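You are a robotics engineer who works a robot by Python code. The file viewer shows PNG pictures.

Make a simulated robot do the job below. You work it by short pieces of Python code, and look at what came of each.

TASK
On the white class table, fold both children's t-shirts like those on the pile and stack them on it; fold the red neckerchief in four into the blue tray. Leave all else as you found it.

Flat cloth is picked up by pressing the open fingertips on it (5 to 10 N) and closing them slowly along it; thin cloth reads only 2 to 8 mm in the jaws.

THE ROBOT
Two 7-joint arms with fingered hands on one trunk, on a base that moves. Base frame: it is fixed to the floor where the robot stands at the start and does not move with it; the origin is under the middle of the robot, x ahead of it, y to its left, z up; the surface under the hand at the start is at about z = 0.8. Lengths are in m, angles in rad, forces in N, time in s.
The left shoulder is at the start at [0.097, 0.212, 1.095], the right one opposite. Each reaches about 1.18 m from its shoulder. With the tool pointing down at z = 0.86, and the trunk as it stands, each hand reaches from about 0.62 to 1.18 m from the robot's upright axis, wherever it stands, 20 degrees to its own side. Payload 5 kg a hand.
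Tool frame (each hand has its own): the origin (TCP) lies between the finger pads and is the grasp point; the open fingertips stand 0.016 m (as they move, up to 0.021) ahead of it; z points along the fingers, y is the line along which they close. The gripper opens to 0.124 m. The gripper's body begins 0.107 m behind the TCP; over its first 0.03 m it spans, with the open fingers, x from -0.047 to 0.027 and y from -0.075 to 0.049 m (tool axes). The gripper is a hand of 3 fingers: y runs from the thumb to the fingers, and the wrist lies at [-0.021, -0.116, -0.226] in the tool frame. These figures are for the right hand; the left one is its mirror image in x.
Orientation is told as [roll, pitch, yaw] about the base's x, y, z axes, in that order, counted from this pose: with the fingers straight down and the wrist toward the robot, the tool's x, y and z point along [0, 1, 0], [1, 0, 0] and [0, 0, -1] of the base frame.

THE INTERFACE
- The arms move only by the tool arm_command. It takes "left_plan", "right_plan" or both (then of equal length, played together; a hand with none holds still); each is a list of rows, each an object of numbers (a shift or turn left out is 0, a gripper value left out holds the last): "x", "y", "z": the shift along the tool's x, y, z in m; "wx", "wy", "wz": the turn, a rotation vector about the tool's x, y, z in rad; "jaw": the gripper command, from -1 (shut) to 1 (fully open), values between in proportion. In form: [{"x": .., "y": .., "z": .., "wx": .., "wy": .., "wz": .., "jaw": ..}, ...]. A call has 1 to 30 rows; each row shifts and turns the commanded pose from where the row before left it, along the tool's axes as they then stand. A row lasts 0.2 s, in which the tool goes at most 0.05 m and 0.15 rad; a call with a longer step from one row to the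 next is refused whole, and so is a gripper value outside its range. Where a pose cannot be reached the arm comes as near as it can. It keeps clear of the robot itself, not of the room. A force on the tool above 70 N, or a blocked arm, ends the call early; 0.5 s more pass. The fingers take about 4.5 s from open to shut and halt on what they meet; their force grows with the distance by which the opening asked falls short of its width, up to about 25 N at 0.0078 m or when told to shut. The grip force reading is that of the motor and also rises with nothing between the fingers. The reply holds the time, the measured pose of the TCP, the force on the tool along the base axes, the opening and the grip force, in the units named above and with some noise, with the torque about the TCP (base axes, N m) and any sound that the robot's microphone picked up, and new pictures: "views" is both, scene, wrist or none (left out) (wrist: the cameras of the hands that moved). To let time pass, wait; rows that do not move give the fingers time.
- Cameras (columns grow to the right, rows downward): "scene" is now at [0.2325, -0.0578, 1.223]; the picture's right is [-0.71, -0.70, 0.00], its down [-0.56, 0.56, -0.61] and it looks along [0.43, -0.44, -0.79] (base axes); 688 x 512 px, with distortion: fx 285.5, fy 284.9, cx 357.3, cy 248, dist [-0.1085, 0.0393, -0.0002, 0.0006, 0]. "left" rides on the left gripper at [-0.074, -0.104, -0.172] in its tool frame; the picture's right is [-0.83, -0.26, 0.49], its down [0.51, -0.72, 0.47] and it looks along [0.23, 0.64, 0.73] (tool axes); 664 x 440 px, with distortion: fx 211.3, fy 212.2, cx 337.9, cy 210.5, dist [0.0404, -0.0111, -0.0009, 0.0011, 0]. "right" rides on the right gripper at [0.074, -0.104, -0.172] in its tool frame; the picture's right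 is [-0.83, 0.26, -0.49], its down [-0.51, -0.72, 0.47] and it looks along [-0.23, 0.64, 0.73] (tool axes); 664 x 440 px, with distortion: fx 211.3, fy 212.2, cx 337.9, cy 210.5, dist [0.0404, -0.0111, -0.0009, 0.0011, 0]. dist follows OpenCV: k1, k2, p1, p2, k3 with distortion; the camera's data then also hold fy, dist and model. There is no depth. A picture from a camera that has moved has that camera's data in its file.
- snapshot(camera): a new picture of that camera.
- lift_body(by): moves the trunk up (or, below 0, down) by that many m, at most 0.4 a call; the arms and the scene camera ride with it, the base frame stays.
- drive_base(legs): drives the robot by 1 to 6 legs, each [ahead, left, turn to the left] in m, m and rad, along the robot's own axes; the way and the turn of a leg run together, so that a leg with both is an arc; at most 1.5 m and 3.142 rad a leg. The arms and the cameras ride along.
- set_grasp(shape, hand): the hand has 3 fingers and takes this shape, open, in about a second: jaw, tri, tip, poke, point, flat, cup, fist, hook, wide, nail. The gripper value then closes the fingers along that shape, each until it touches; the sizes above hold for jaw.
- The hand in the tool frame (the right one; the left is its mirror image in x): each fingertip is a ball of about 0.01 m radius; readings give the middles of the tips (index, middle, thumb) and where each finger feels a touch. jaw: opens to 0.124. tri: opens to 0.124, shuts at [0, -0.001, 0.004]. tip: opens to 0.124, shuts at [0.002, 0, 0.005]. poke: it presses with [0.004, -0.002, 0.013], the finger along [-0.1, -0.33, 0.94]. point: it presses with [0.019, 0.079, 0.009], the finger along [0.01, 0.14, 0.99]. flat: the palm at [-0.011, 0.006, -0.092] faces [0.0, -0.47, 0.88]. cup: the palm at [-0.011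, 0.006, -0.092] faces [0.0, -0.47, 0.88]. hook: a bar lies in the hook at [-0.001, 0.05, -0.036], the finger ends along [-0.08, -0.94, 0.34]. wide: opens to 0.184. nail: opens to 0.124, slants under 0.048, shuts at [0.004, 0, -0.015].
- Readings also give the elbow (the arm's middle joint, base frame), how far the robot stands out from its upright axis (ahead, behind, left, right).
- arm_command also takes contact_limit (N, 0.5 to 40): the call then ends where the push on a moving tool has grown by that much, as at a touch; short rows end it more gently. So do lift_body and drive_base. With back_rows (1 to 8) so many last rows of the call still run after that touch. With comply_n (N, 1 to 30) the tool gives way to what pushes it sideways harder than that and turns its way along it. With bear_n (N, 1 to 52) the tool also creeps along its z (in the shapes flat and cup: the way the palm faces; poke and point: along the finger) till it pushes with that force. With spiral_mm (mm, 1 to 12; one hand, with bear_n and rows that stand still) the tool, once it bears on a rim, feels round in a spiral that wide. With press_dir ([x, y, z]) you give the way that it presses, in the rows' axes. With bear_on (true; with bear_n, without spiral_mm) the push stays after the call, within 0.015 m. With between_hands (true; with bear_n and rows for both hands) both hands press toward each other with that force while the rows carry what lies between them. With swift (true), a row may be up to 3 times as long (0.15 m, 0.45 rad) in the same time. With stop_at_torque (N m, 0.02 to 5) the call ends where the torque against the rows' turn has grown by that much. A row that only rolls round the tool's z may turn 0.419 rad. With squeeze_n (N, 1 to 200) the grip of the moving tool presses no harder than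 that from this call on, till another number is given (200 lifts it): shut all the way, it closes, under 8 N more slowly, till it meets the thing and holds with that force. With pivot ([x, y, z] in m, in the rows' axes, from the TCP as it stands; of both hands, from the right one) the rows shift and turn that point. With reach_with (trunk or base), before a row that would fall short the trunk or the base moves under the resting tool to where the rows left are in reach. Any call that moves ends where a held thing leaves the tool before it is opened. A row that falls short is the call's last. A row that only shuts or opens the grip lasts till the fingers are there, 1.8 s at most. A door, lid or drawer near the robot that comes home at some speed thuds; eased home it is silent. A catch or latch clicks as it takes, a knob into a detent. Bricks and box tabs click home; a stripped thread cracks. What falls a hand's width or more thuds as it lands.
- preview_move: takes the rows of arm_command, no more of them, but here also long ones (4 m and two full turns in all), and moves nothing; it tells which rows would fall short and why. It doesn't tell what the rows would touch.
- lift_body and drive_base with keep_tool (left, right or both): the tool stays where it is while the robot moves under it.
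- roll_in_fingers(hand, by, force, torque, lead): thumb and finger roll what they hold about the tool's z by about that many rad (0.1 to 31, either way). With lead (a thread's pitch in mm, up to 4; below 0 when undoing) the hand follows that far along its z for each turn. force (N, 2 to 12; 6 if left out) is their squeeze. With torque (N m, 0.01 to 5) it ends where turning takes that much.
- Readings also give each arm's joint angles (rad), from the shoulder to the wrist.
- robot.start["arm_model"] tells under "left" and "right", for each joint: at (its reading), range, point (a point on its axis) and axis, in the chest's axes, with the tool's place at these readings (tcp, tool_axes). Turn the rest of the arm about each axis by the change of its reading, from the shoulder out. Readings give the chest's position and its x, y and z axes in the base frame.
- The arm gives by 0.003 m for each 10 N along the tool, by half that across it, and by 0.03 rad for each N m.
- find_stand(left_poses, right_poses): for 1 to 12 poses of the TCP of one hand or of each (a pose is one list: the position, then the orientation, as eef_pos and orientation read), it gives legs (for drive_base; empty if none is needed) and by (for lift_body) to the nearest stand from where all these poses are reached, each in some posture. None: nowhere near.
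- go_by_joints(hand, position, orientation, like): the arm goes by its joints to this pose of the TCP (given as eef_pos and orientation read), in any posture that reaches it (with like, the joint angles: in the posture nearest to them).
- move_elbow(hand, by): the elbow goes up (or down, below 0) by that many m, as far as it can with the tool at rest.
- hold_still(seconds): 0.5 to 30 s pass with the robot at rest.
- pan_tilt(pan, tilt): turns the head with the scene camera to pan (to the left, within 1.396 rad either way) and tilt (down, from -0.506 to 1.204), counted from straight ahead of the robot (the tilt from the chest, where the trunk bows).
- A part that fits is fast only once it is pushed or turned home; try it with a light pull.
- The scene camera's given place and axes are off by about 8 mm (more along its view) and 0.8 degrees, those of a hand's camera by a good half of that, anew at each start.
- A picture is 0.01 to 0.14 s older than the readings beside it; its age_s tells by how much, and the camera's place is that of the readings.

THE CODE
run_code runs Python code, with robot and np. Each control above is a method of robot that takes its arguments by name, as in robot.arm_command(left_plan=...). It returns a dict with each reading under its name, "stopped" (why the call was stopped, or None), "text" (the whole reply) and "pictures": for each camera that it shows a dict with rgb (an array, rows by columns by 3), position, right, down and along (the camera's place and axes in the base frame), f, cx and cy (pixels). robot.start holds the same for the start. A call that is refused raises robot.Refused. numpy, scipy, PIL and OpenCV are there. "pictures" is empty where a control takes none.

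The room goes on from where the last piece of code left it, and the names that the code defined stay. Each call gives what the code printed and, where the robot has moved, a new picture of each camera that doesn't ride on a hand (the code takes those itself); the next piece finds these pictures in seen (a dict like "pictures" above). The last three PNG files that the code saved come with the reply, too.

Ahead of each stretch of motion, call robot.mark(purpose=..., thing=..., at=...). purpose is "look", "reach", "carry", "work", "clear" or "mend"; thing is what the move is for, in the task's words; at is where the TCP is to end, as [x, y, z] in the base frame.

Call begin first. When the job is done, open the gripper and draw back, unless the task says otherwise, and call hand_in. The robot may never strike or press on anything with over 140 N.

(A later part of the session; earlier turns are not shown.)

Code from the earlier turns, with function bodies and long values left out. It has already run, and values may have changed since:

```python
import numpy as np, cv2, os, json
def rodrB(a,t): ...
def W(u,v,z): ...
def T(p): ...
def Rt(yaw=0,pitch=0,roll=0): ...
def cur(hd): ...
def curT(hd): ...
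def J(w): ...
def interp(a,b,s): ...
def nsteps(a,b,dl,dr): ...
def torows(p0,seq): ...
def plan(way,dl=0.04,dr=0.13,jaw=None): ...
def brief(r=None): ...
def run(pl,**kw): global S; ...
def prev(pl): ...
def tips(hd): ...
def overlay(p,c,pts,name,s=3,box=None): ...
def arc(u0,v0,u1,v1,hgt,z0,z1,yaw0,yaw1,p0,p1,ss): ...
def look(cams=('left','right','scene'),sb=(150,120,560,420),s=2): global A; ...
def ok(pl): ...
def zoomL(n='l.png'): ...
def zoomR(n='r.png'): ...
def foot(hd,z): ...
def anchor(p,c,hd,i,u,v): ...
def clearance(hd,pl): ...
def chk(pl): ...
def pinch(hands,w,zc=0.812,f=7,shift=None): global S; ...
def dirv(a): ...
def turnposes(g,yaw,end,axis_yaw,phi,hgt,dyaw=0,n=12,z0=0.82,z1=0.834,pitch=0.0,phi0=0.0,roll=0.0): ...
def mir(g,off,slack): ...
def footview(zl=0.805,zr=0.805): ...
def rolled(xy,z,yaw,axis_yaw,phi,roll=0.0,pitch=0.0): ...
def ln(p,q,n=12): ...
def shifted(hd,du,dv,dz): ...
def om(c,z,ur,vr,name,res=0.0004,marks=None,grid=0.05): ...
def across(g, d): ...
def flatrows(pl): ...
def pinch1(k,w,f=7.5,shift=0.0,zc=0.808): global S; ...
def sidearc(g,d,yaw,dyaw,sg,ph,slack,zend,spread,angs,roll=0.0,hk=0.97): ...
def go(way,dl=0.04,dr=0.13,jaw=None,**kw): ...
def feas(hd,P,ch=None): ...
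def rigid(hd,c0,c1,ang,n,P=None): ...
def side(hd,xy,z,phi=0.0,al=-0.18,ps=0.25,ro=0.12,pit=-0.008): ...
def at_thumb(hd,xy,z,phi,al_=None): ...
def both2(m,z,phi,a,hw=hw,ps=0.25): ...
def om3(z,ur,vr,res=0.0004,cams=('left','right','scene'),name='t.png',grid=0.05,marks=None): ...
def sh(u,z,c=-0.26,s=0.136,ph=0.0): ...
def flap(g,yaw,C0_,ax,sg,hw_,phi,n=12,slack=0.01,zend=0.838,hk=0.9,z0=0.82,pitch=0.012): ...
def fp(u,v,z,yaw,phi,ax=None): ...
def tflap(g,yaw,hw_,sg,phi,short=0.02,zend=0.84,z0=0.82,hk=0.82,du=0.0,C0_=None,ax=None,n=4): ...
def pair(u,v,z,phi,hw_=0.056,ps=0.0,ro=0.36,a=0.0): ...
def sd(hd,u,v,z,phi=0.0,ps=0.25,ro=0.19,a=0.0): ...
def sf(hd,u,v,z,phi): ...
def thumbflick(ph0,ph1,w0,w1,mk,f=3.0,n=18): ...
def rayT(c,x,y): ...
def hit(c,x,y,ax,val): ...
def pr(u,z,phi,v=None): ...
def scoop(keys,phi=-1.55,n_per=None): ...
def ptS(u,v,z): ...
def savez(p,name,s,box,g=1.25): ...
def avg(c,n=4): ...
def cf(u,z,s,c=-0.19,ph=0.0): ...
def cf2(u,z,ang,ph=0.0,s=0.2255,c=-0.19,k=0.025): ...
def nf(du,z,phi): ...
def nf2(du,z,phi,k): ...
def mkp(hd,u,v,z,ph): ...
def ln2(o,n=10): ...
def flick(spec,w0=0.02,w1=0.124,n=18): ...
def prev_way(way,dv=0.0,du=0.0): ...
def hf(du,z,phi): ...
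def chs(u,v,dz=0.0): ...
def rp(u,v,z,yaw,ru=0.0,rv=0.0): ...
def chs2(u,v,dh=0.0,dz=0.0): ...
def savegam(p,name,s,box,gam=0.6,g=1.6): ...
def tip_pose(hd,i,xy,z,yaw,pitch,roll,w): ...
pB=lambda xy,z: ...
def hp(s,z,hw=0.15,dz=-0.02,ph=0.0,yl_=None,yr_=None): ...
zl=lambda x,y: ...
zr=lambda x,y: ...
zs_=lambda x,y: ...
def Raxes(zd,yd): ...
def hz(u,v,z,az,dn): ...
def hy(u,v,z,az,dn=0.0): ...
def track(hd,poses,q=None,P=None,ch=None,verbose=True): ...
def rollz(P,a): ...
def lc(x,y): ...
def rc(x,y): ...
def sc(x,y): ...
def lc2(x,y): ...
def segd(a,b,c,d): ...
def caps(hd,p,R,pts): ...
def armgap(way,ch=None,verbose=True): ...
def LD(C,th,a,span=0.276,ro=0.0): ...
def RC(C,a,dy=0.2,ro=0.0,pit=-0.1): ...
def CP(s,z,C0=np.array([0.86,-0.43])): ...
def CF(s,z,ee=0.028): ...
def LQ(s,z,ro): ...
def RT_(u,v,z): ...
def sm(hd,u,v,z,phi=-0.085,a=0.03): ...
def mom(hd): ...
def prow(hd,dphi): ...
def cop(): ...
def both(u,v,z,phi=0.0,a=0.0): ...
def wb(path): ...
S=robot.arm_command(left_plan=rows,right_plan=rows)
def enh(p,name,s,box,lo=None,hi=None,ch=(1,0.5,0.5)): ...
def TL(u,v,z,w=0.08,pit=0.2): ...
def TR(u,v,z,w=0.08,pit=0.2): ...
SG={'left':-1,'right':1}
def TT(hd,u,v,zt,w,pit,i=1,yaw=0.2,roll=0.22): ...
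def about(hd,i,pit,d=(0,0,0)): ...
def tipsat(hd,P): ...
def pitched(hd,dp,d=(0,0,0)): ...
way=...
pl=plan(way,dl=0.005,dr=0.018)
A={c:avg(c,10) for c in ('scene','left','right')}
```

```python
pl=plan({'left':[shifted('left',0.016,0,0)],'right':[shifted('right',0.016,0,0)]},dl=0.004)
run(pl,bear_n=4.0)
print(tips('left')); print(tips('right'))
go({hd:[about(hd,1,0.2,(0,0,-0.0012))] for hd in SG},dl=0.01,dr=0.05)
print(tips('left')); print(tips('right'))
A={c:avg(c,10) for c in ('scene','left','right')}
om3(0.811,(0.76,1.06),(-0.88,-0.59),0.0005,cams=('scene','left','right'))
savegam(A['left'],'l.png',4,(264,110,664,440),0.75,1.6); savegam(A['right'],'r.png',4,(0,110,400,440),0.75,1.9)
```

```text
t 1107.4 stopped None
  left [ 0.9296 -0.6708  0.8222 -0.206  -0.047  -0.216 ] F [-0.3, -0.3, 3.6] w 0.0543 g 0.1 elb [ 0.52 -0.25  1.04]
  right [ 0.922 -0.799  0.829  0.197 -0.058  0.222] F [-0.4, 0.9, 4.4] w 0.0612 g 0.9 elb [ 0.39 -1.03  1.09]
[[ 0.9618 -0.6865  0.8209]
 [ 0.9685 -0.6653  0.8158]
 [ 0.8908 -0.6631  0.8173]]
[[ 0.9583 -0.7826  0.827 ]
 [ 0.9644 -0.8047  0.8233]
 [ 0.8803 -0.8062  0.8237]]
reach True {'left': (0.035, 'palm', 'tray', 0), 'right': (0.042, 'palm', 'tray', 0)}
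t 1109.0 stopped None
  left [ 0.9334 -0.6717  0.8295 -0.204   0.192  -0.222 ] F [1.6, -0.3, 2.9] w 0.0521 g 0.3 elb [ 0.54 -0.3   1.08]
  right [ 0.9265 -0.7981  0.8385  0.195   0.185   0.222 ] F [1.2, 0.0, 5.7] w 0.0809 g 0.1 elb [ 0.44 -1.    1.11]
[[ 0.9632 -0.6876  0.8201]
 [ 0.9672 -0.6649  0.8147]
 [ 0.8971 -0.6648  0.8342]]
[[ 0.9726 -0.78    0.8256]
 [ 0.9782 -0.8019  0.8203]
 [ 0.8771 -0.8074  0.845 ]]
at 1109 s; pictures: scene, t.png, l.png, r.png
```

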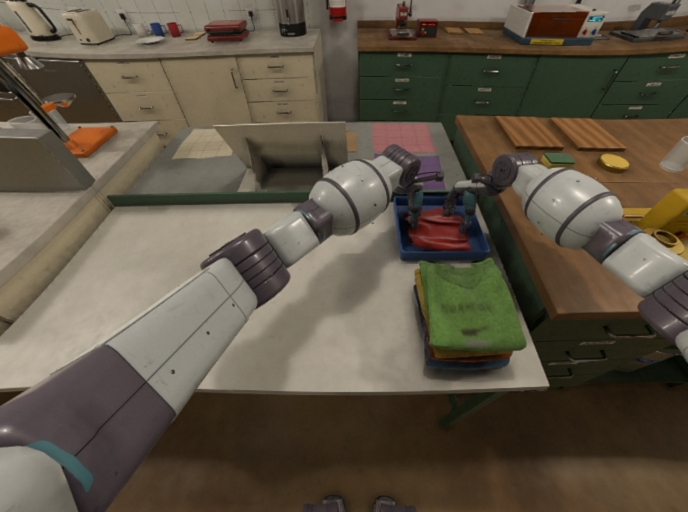

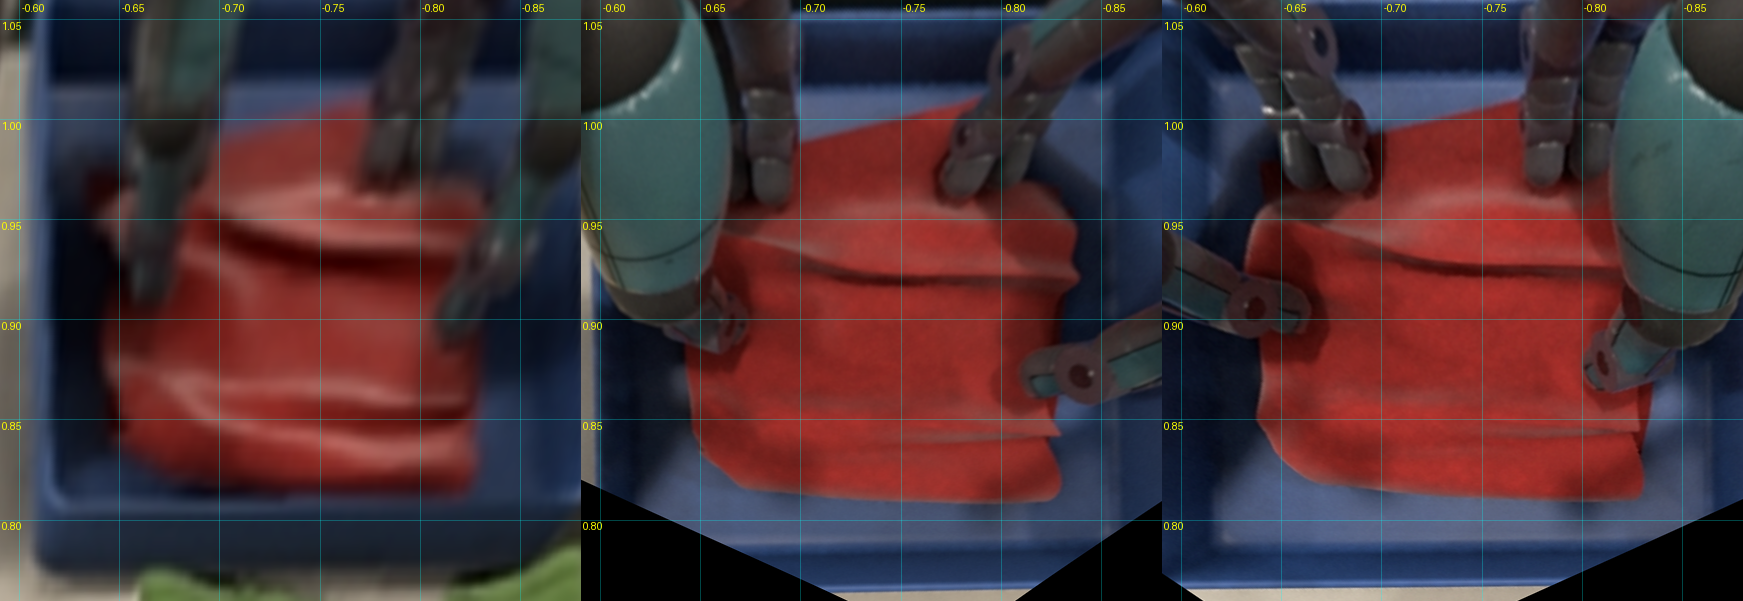

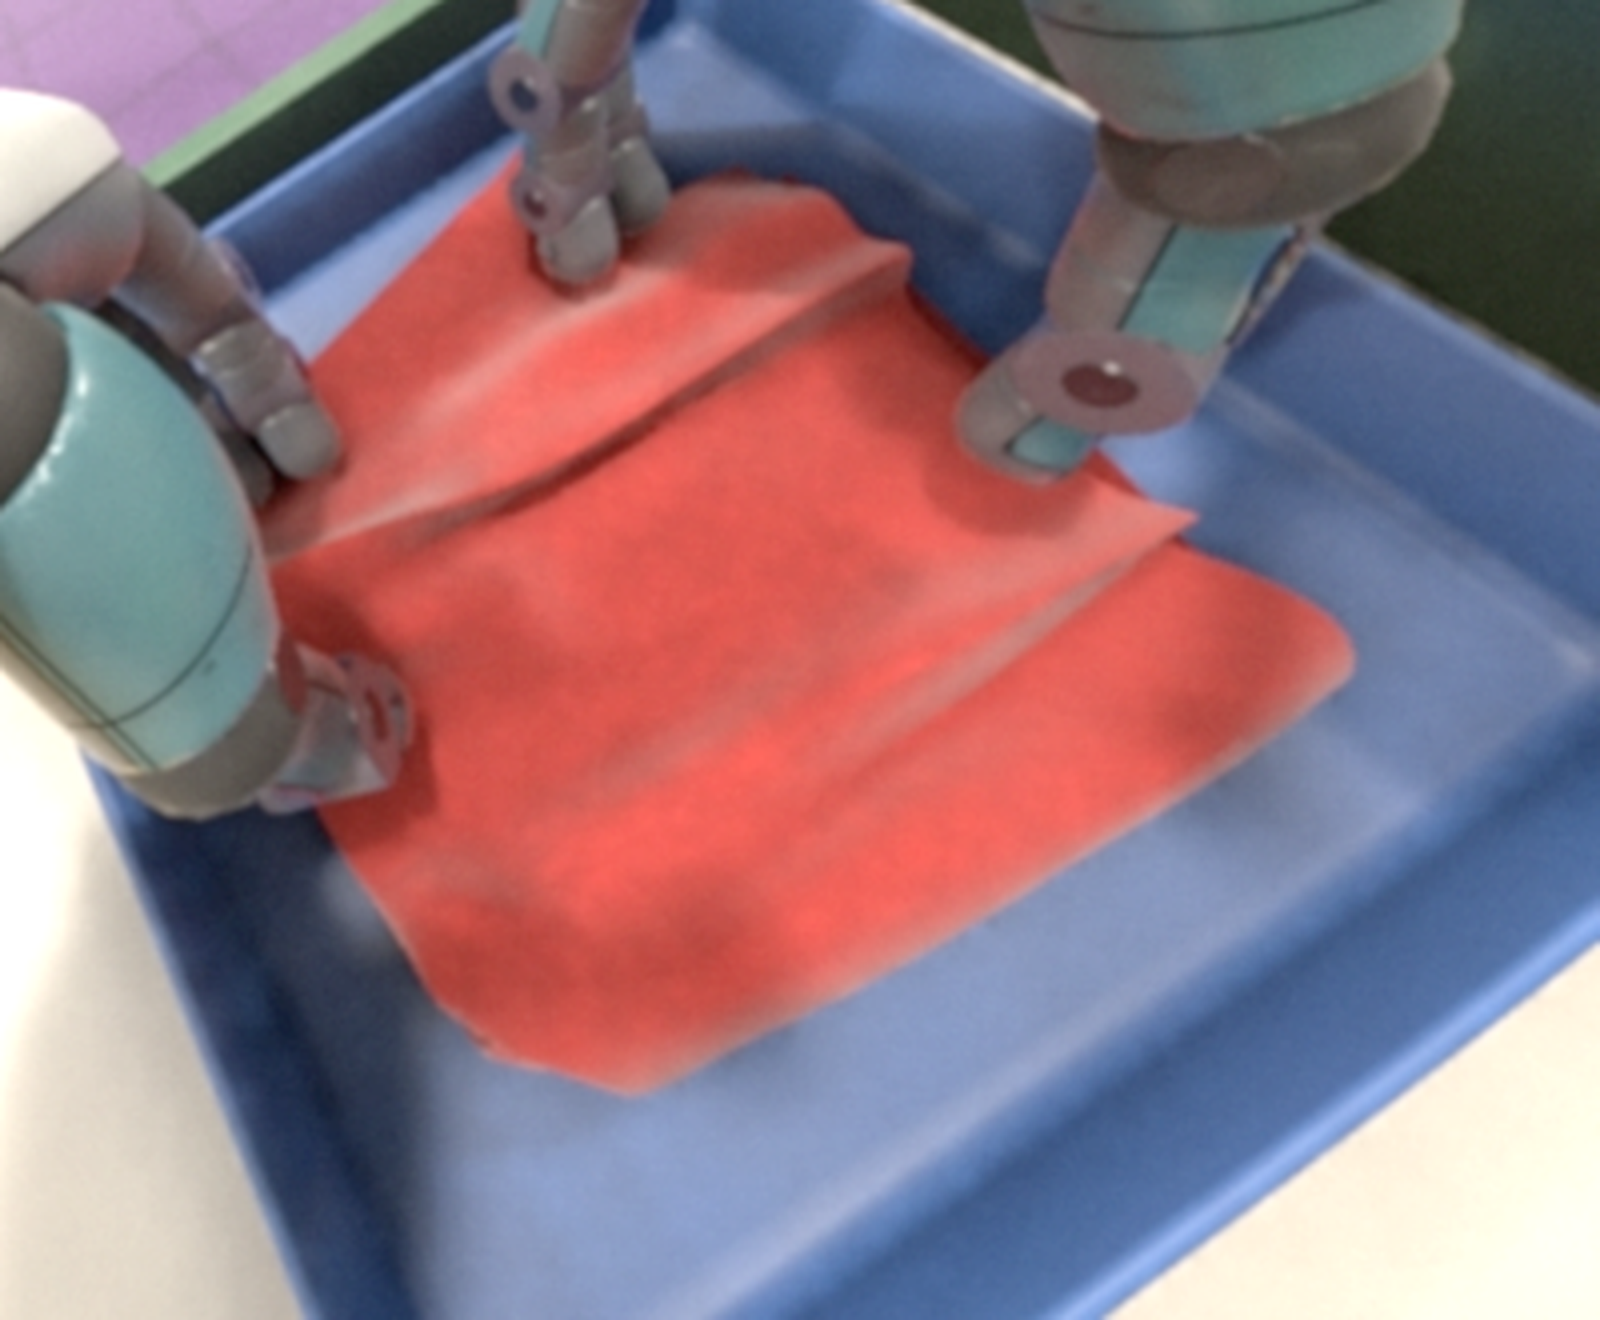

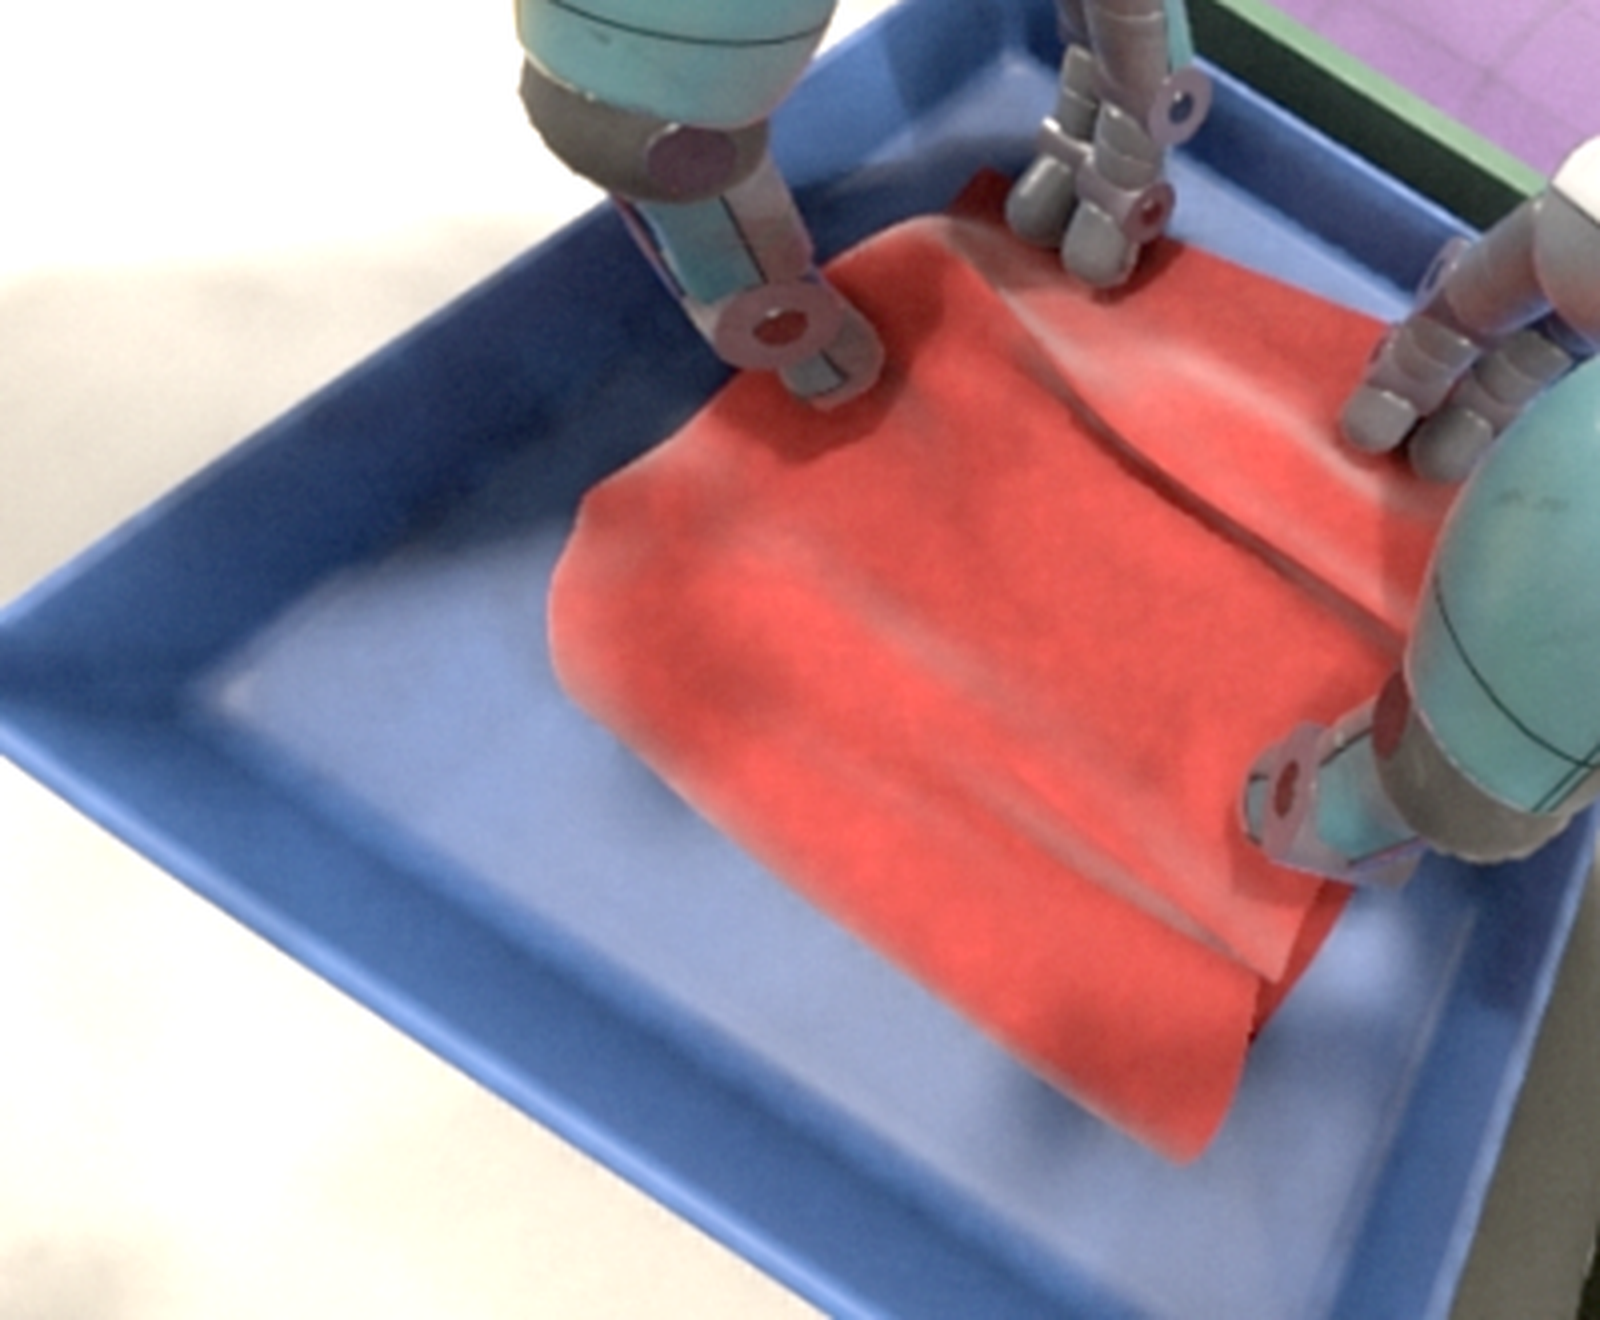

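```python
ZL,ZR=0.8150,0.8203
robot.mark(purpose='mend',thing='red neckerchief',at=list(map(float,TT('right',0.87,-0.802,ZR+0.005,0.048,0.2)[0])))
S=robot.arm_command(left_plan=[{'jaw':J(0.05)},{},{}],right_plan=[{'jaw':J(0.075),'z':-0.002},{'jaw':J(0.07),'z':-0.001},{'jaw':J(0.065)}]); brief()
print(tips('left')); print(tips('right'))
way={'left':[TT('left',0.965,-0.665,ZL+0.005,0.05,0.2),TT('left',0.935,-0.667,ZL+0.0055,0.05,0.2)],'right':[TT('right',0.962,-0.802,ZR+0.005,0.05,0.2),TT('right',0.935,-0.802,ZR+0.0055,0.05,0.2)]}
go(way,dl=[0.002,0.005],jaw={'left':J(0.05),'right':J(0.05)})
print(tips('left')); print(tips('right'))
A={c:avg(c,10) for c in ('scene','left','right')}
om3(0.811,(0.76,1.06),(-0.88,-0.59),0.0005,cams=('scene','left','right'))
savegam(A['left'],'l.png',4,(264,110,664,440),0.75,1.6); savegam(A['right'],'r.png',4,(0,110,400,440),0.75,1.9)
```

```text
t 1110.9 stopped None
  left [ 0.9336 -0.672   0.8285 -0.203   0.192  -0.224 ] F [1.0, -0.6, 0.9] w 0.0426 g 0.6 elb [ 0.54 -0.3   1.07]
  right [ 0.9262 -0.7983  0.8391  0.195   0.192   0.222 ] F [0.8, 0.2, 0.7] w 0.0646 g 0.1 elb [ 0.44 -1.    1.11]
[[ 0.9594 -0.6864  0.8203]
 [ 0.9638 -0.6632  0.8156]
 [ 0.9014 -0.6653  0.8326]]
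[[ 0.9634 -0.7824  0.8285]
 [ 0.9686 -0.8039  0.8236]
 [ 0.8841 -0.805   0.843 ]]
reach True {'left': (0.043, 'palm', 'tray', 0), 'right': (0.053, 'palm', 'tray', 0)}
t 1112.1 stopped stopped in row 5 (left hand): the held thing left the tool; the commanded pose is now the measured one
  left [ 0.9281 -0.6731  0.834  -0.201   0.203  -0.217 ] F [0.7, -0.2, -0.4] w 0.0483 g 0.0 elb [ 0.54 -0.3   1.07]
  right [ 0.9266 -0.7946  0.8405  0.204   0.201   0.223 ] F [0.7, 0.4, 0.9] w 0.0502 g 0.0 elb [ 0.45 -1.    1.11]
[[ 0.9593 -0.6891  0.824 ]
 [ 0.962  -0.6648  0.8193]
 [ 0.8932 -0.6671  0.8388]]
[[ 0.9574 -0.7792  0.8307]
 [ 0.9614 -0.8014  0.8248]
 [ 0.8922 -0.8009  0.8445]]
at 1112 s; pictures: scene, t.png, l.png, r.png
```

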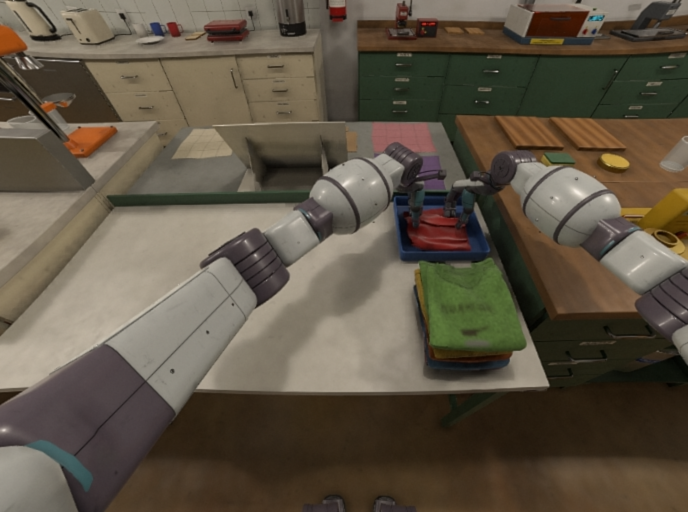

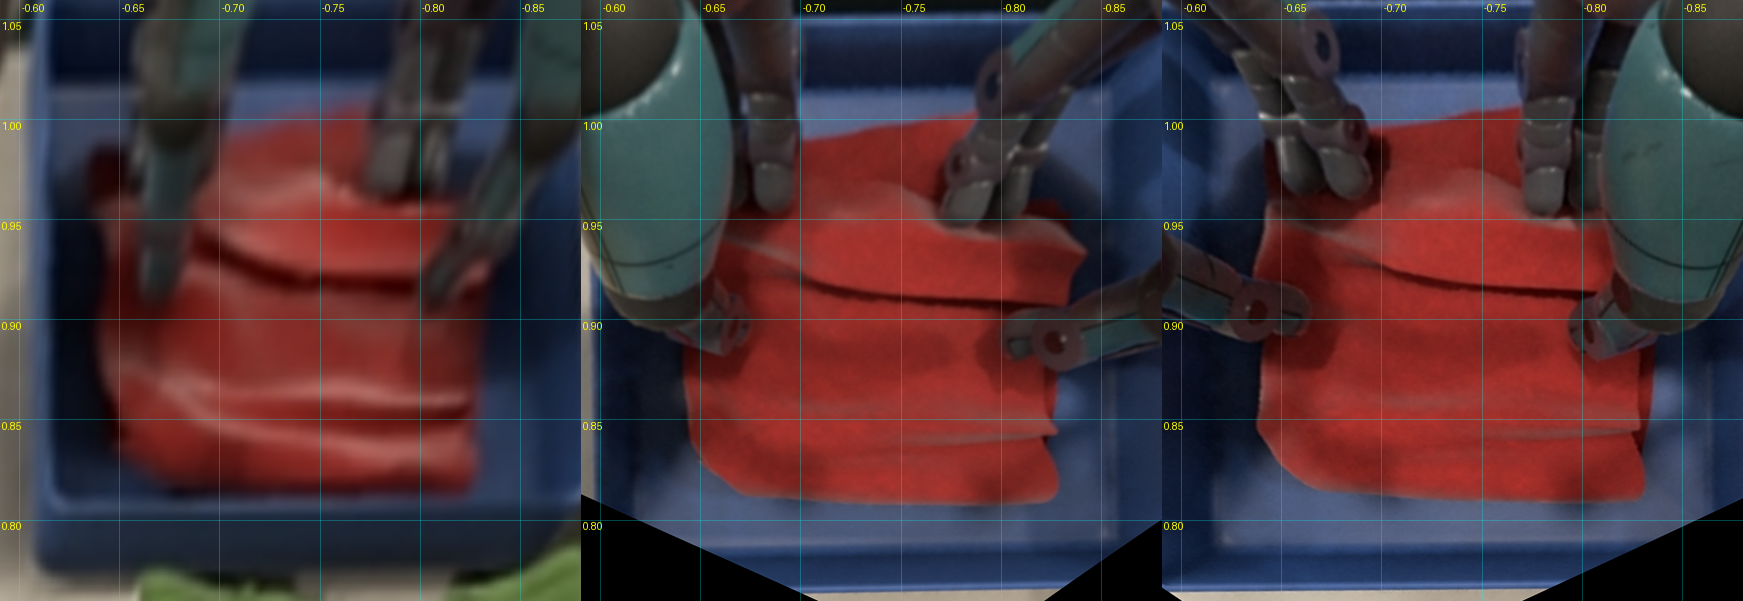

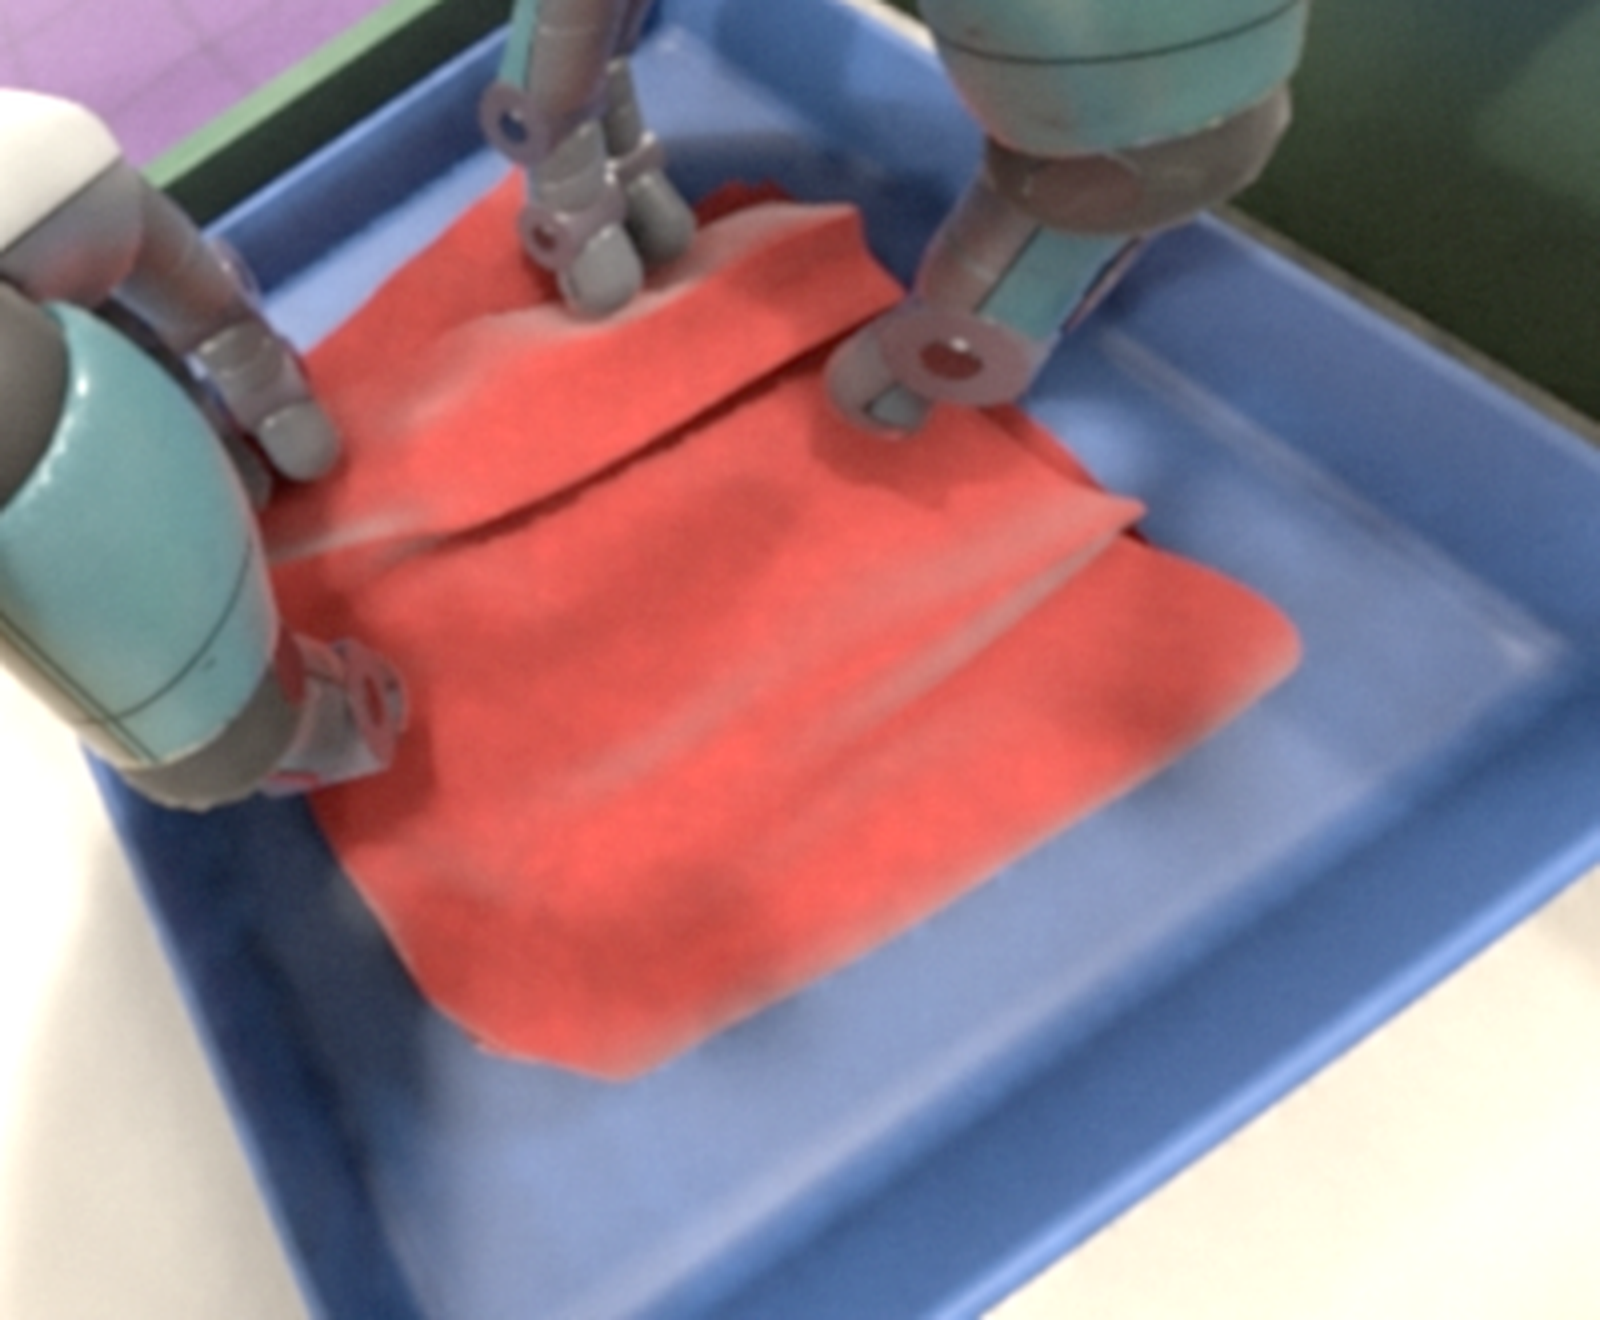

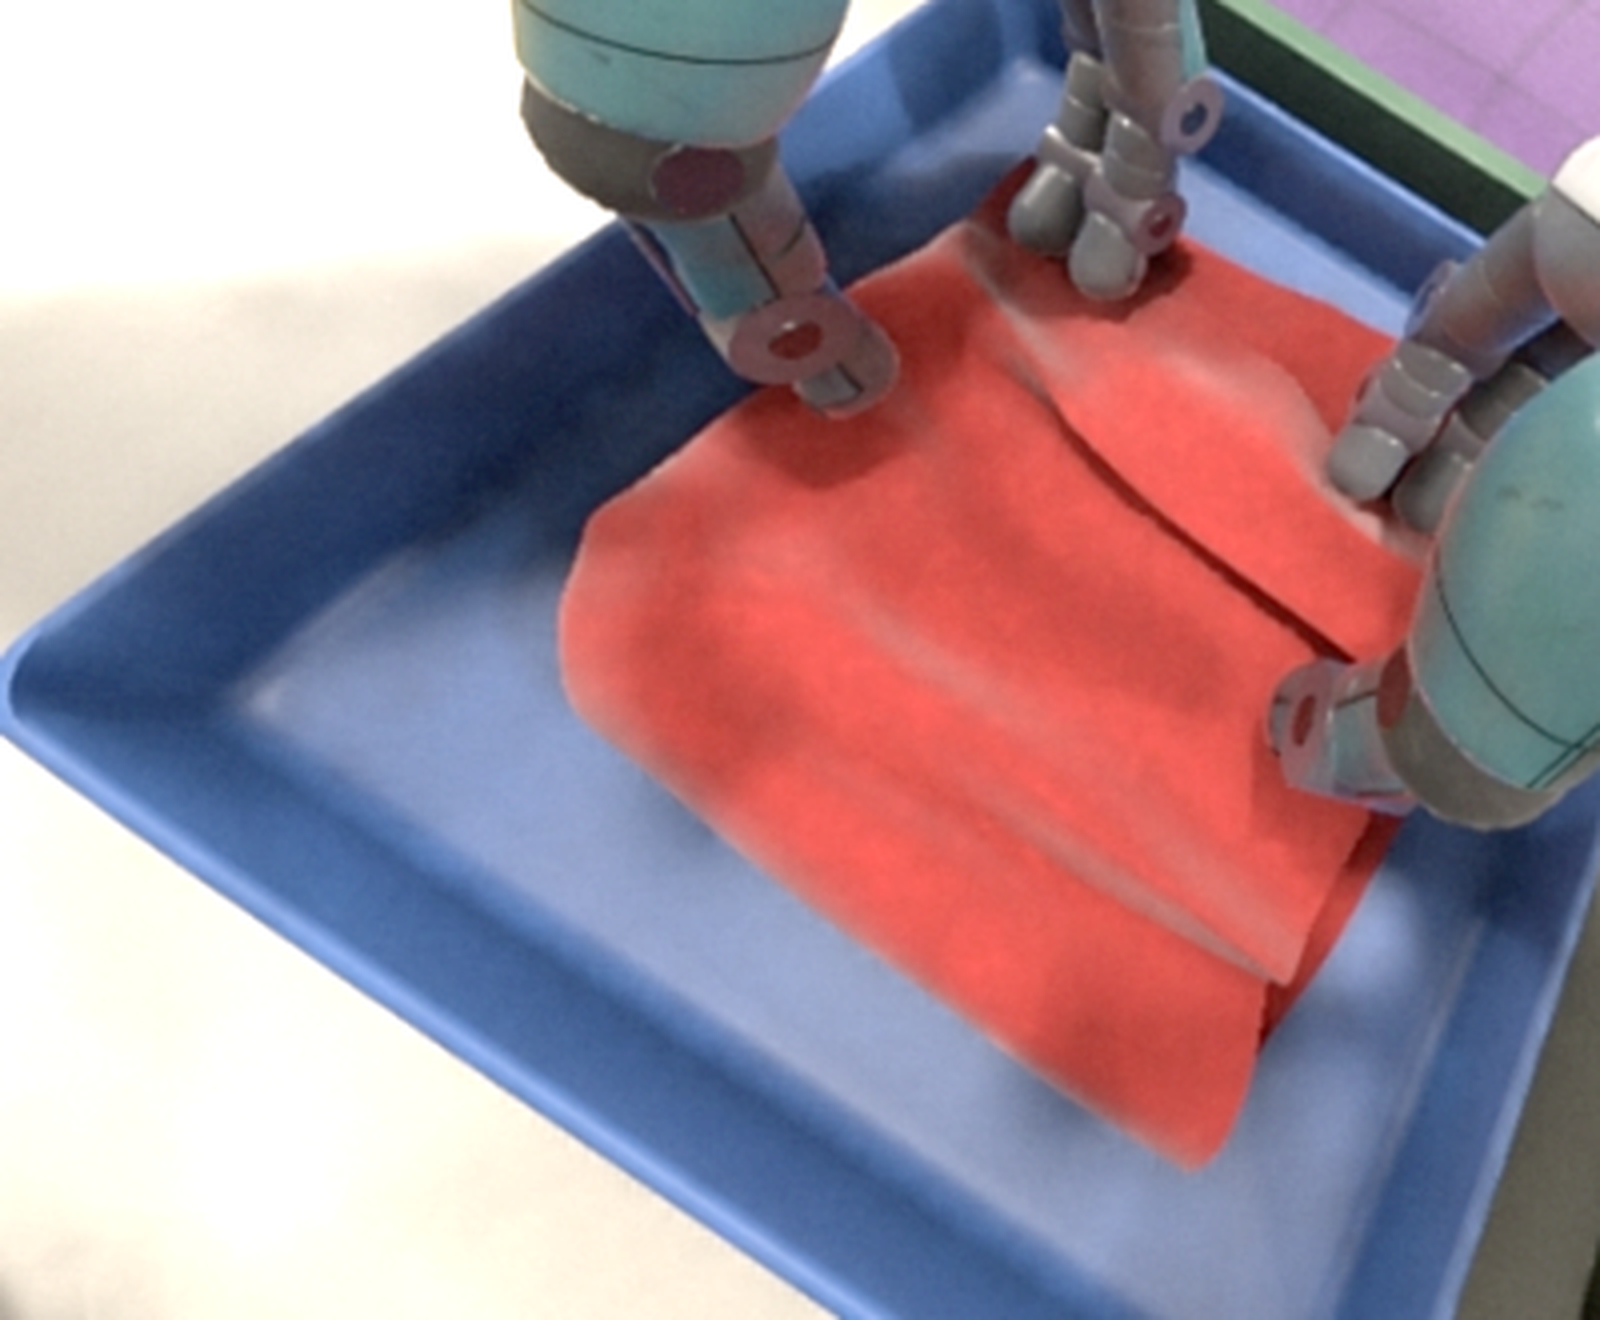

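```python
way={'left':[TT('left',0.93,-0.667,ZL+0.0055,0.05,0.2)],'right':[TT('right',0.928,-0.802,ZR+0.0045,0.05,0.2)]}
go(way,dl=0.005)
print(tips('left')); print(tips('right'))
def look3(n=10):
    global A
    A={c:avg(c,n) for c in ('scene','left','right')}
    om3(0.811,(0.76,1.06),(-0.88,-0.59),0.0005,cams=('scene','left','right'))
    savegam(A['left'],'l.png',4,(264,110,664,440),0.75,1.6); savegam(A['right'],'r.png',4,(0,110,400,440),0.75,1.9)
look3()
```

```text
reach True {'left': (0.048, 'palm', 'tray', 1), 'right': (0.053, 'palm', 'tray', 3)}
t 1114.7 stopped None
  left [ 0.8955 -0.6754  0.8372 -0.201   0.204  -0.217 ] F [0.9, -0.3, -0.2] w 0.0483 g 0.1 elb [ 0.53 -0.28  1.06]
  right [ 0.893  -0.7939  0.8404  0.204   0.201   0.223 ] F [1.1, 0.2, 0.6] w 0.0505 g 0.2 elb [ 0.42 -1.02  1.11]
[[ 0.9267 -0.6913  0.8272]
 [ 0.9294 -0.6671  0.8225]
 [ 0.8602 -0.6693  0.842 ]]
[[ 0.9238 -0.7785  0.8306]
 [ 0.9278 -0.8008  0.8247]
 [ 0.8578 -0.8007  0.8453]]
at 1115 s; pictures: scene, t.png, l.png, r.png
```

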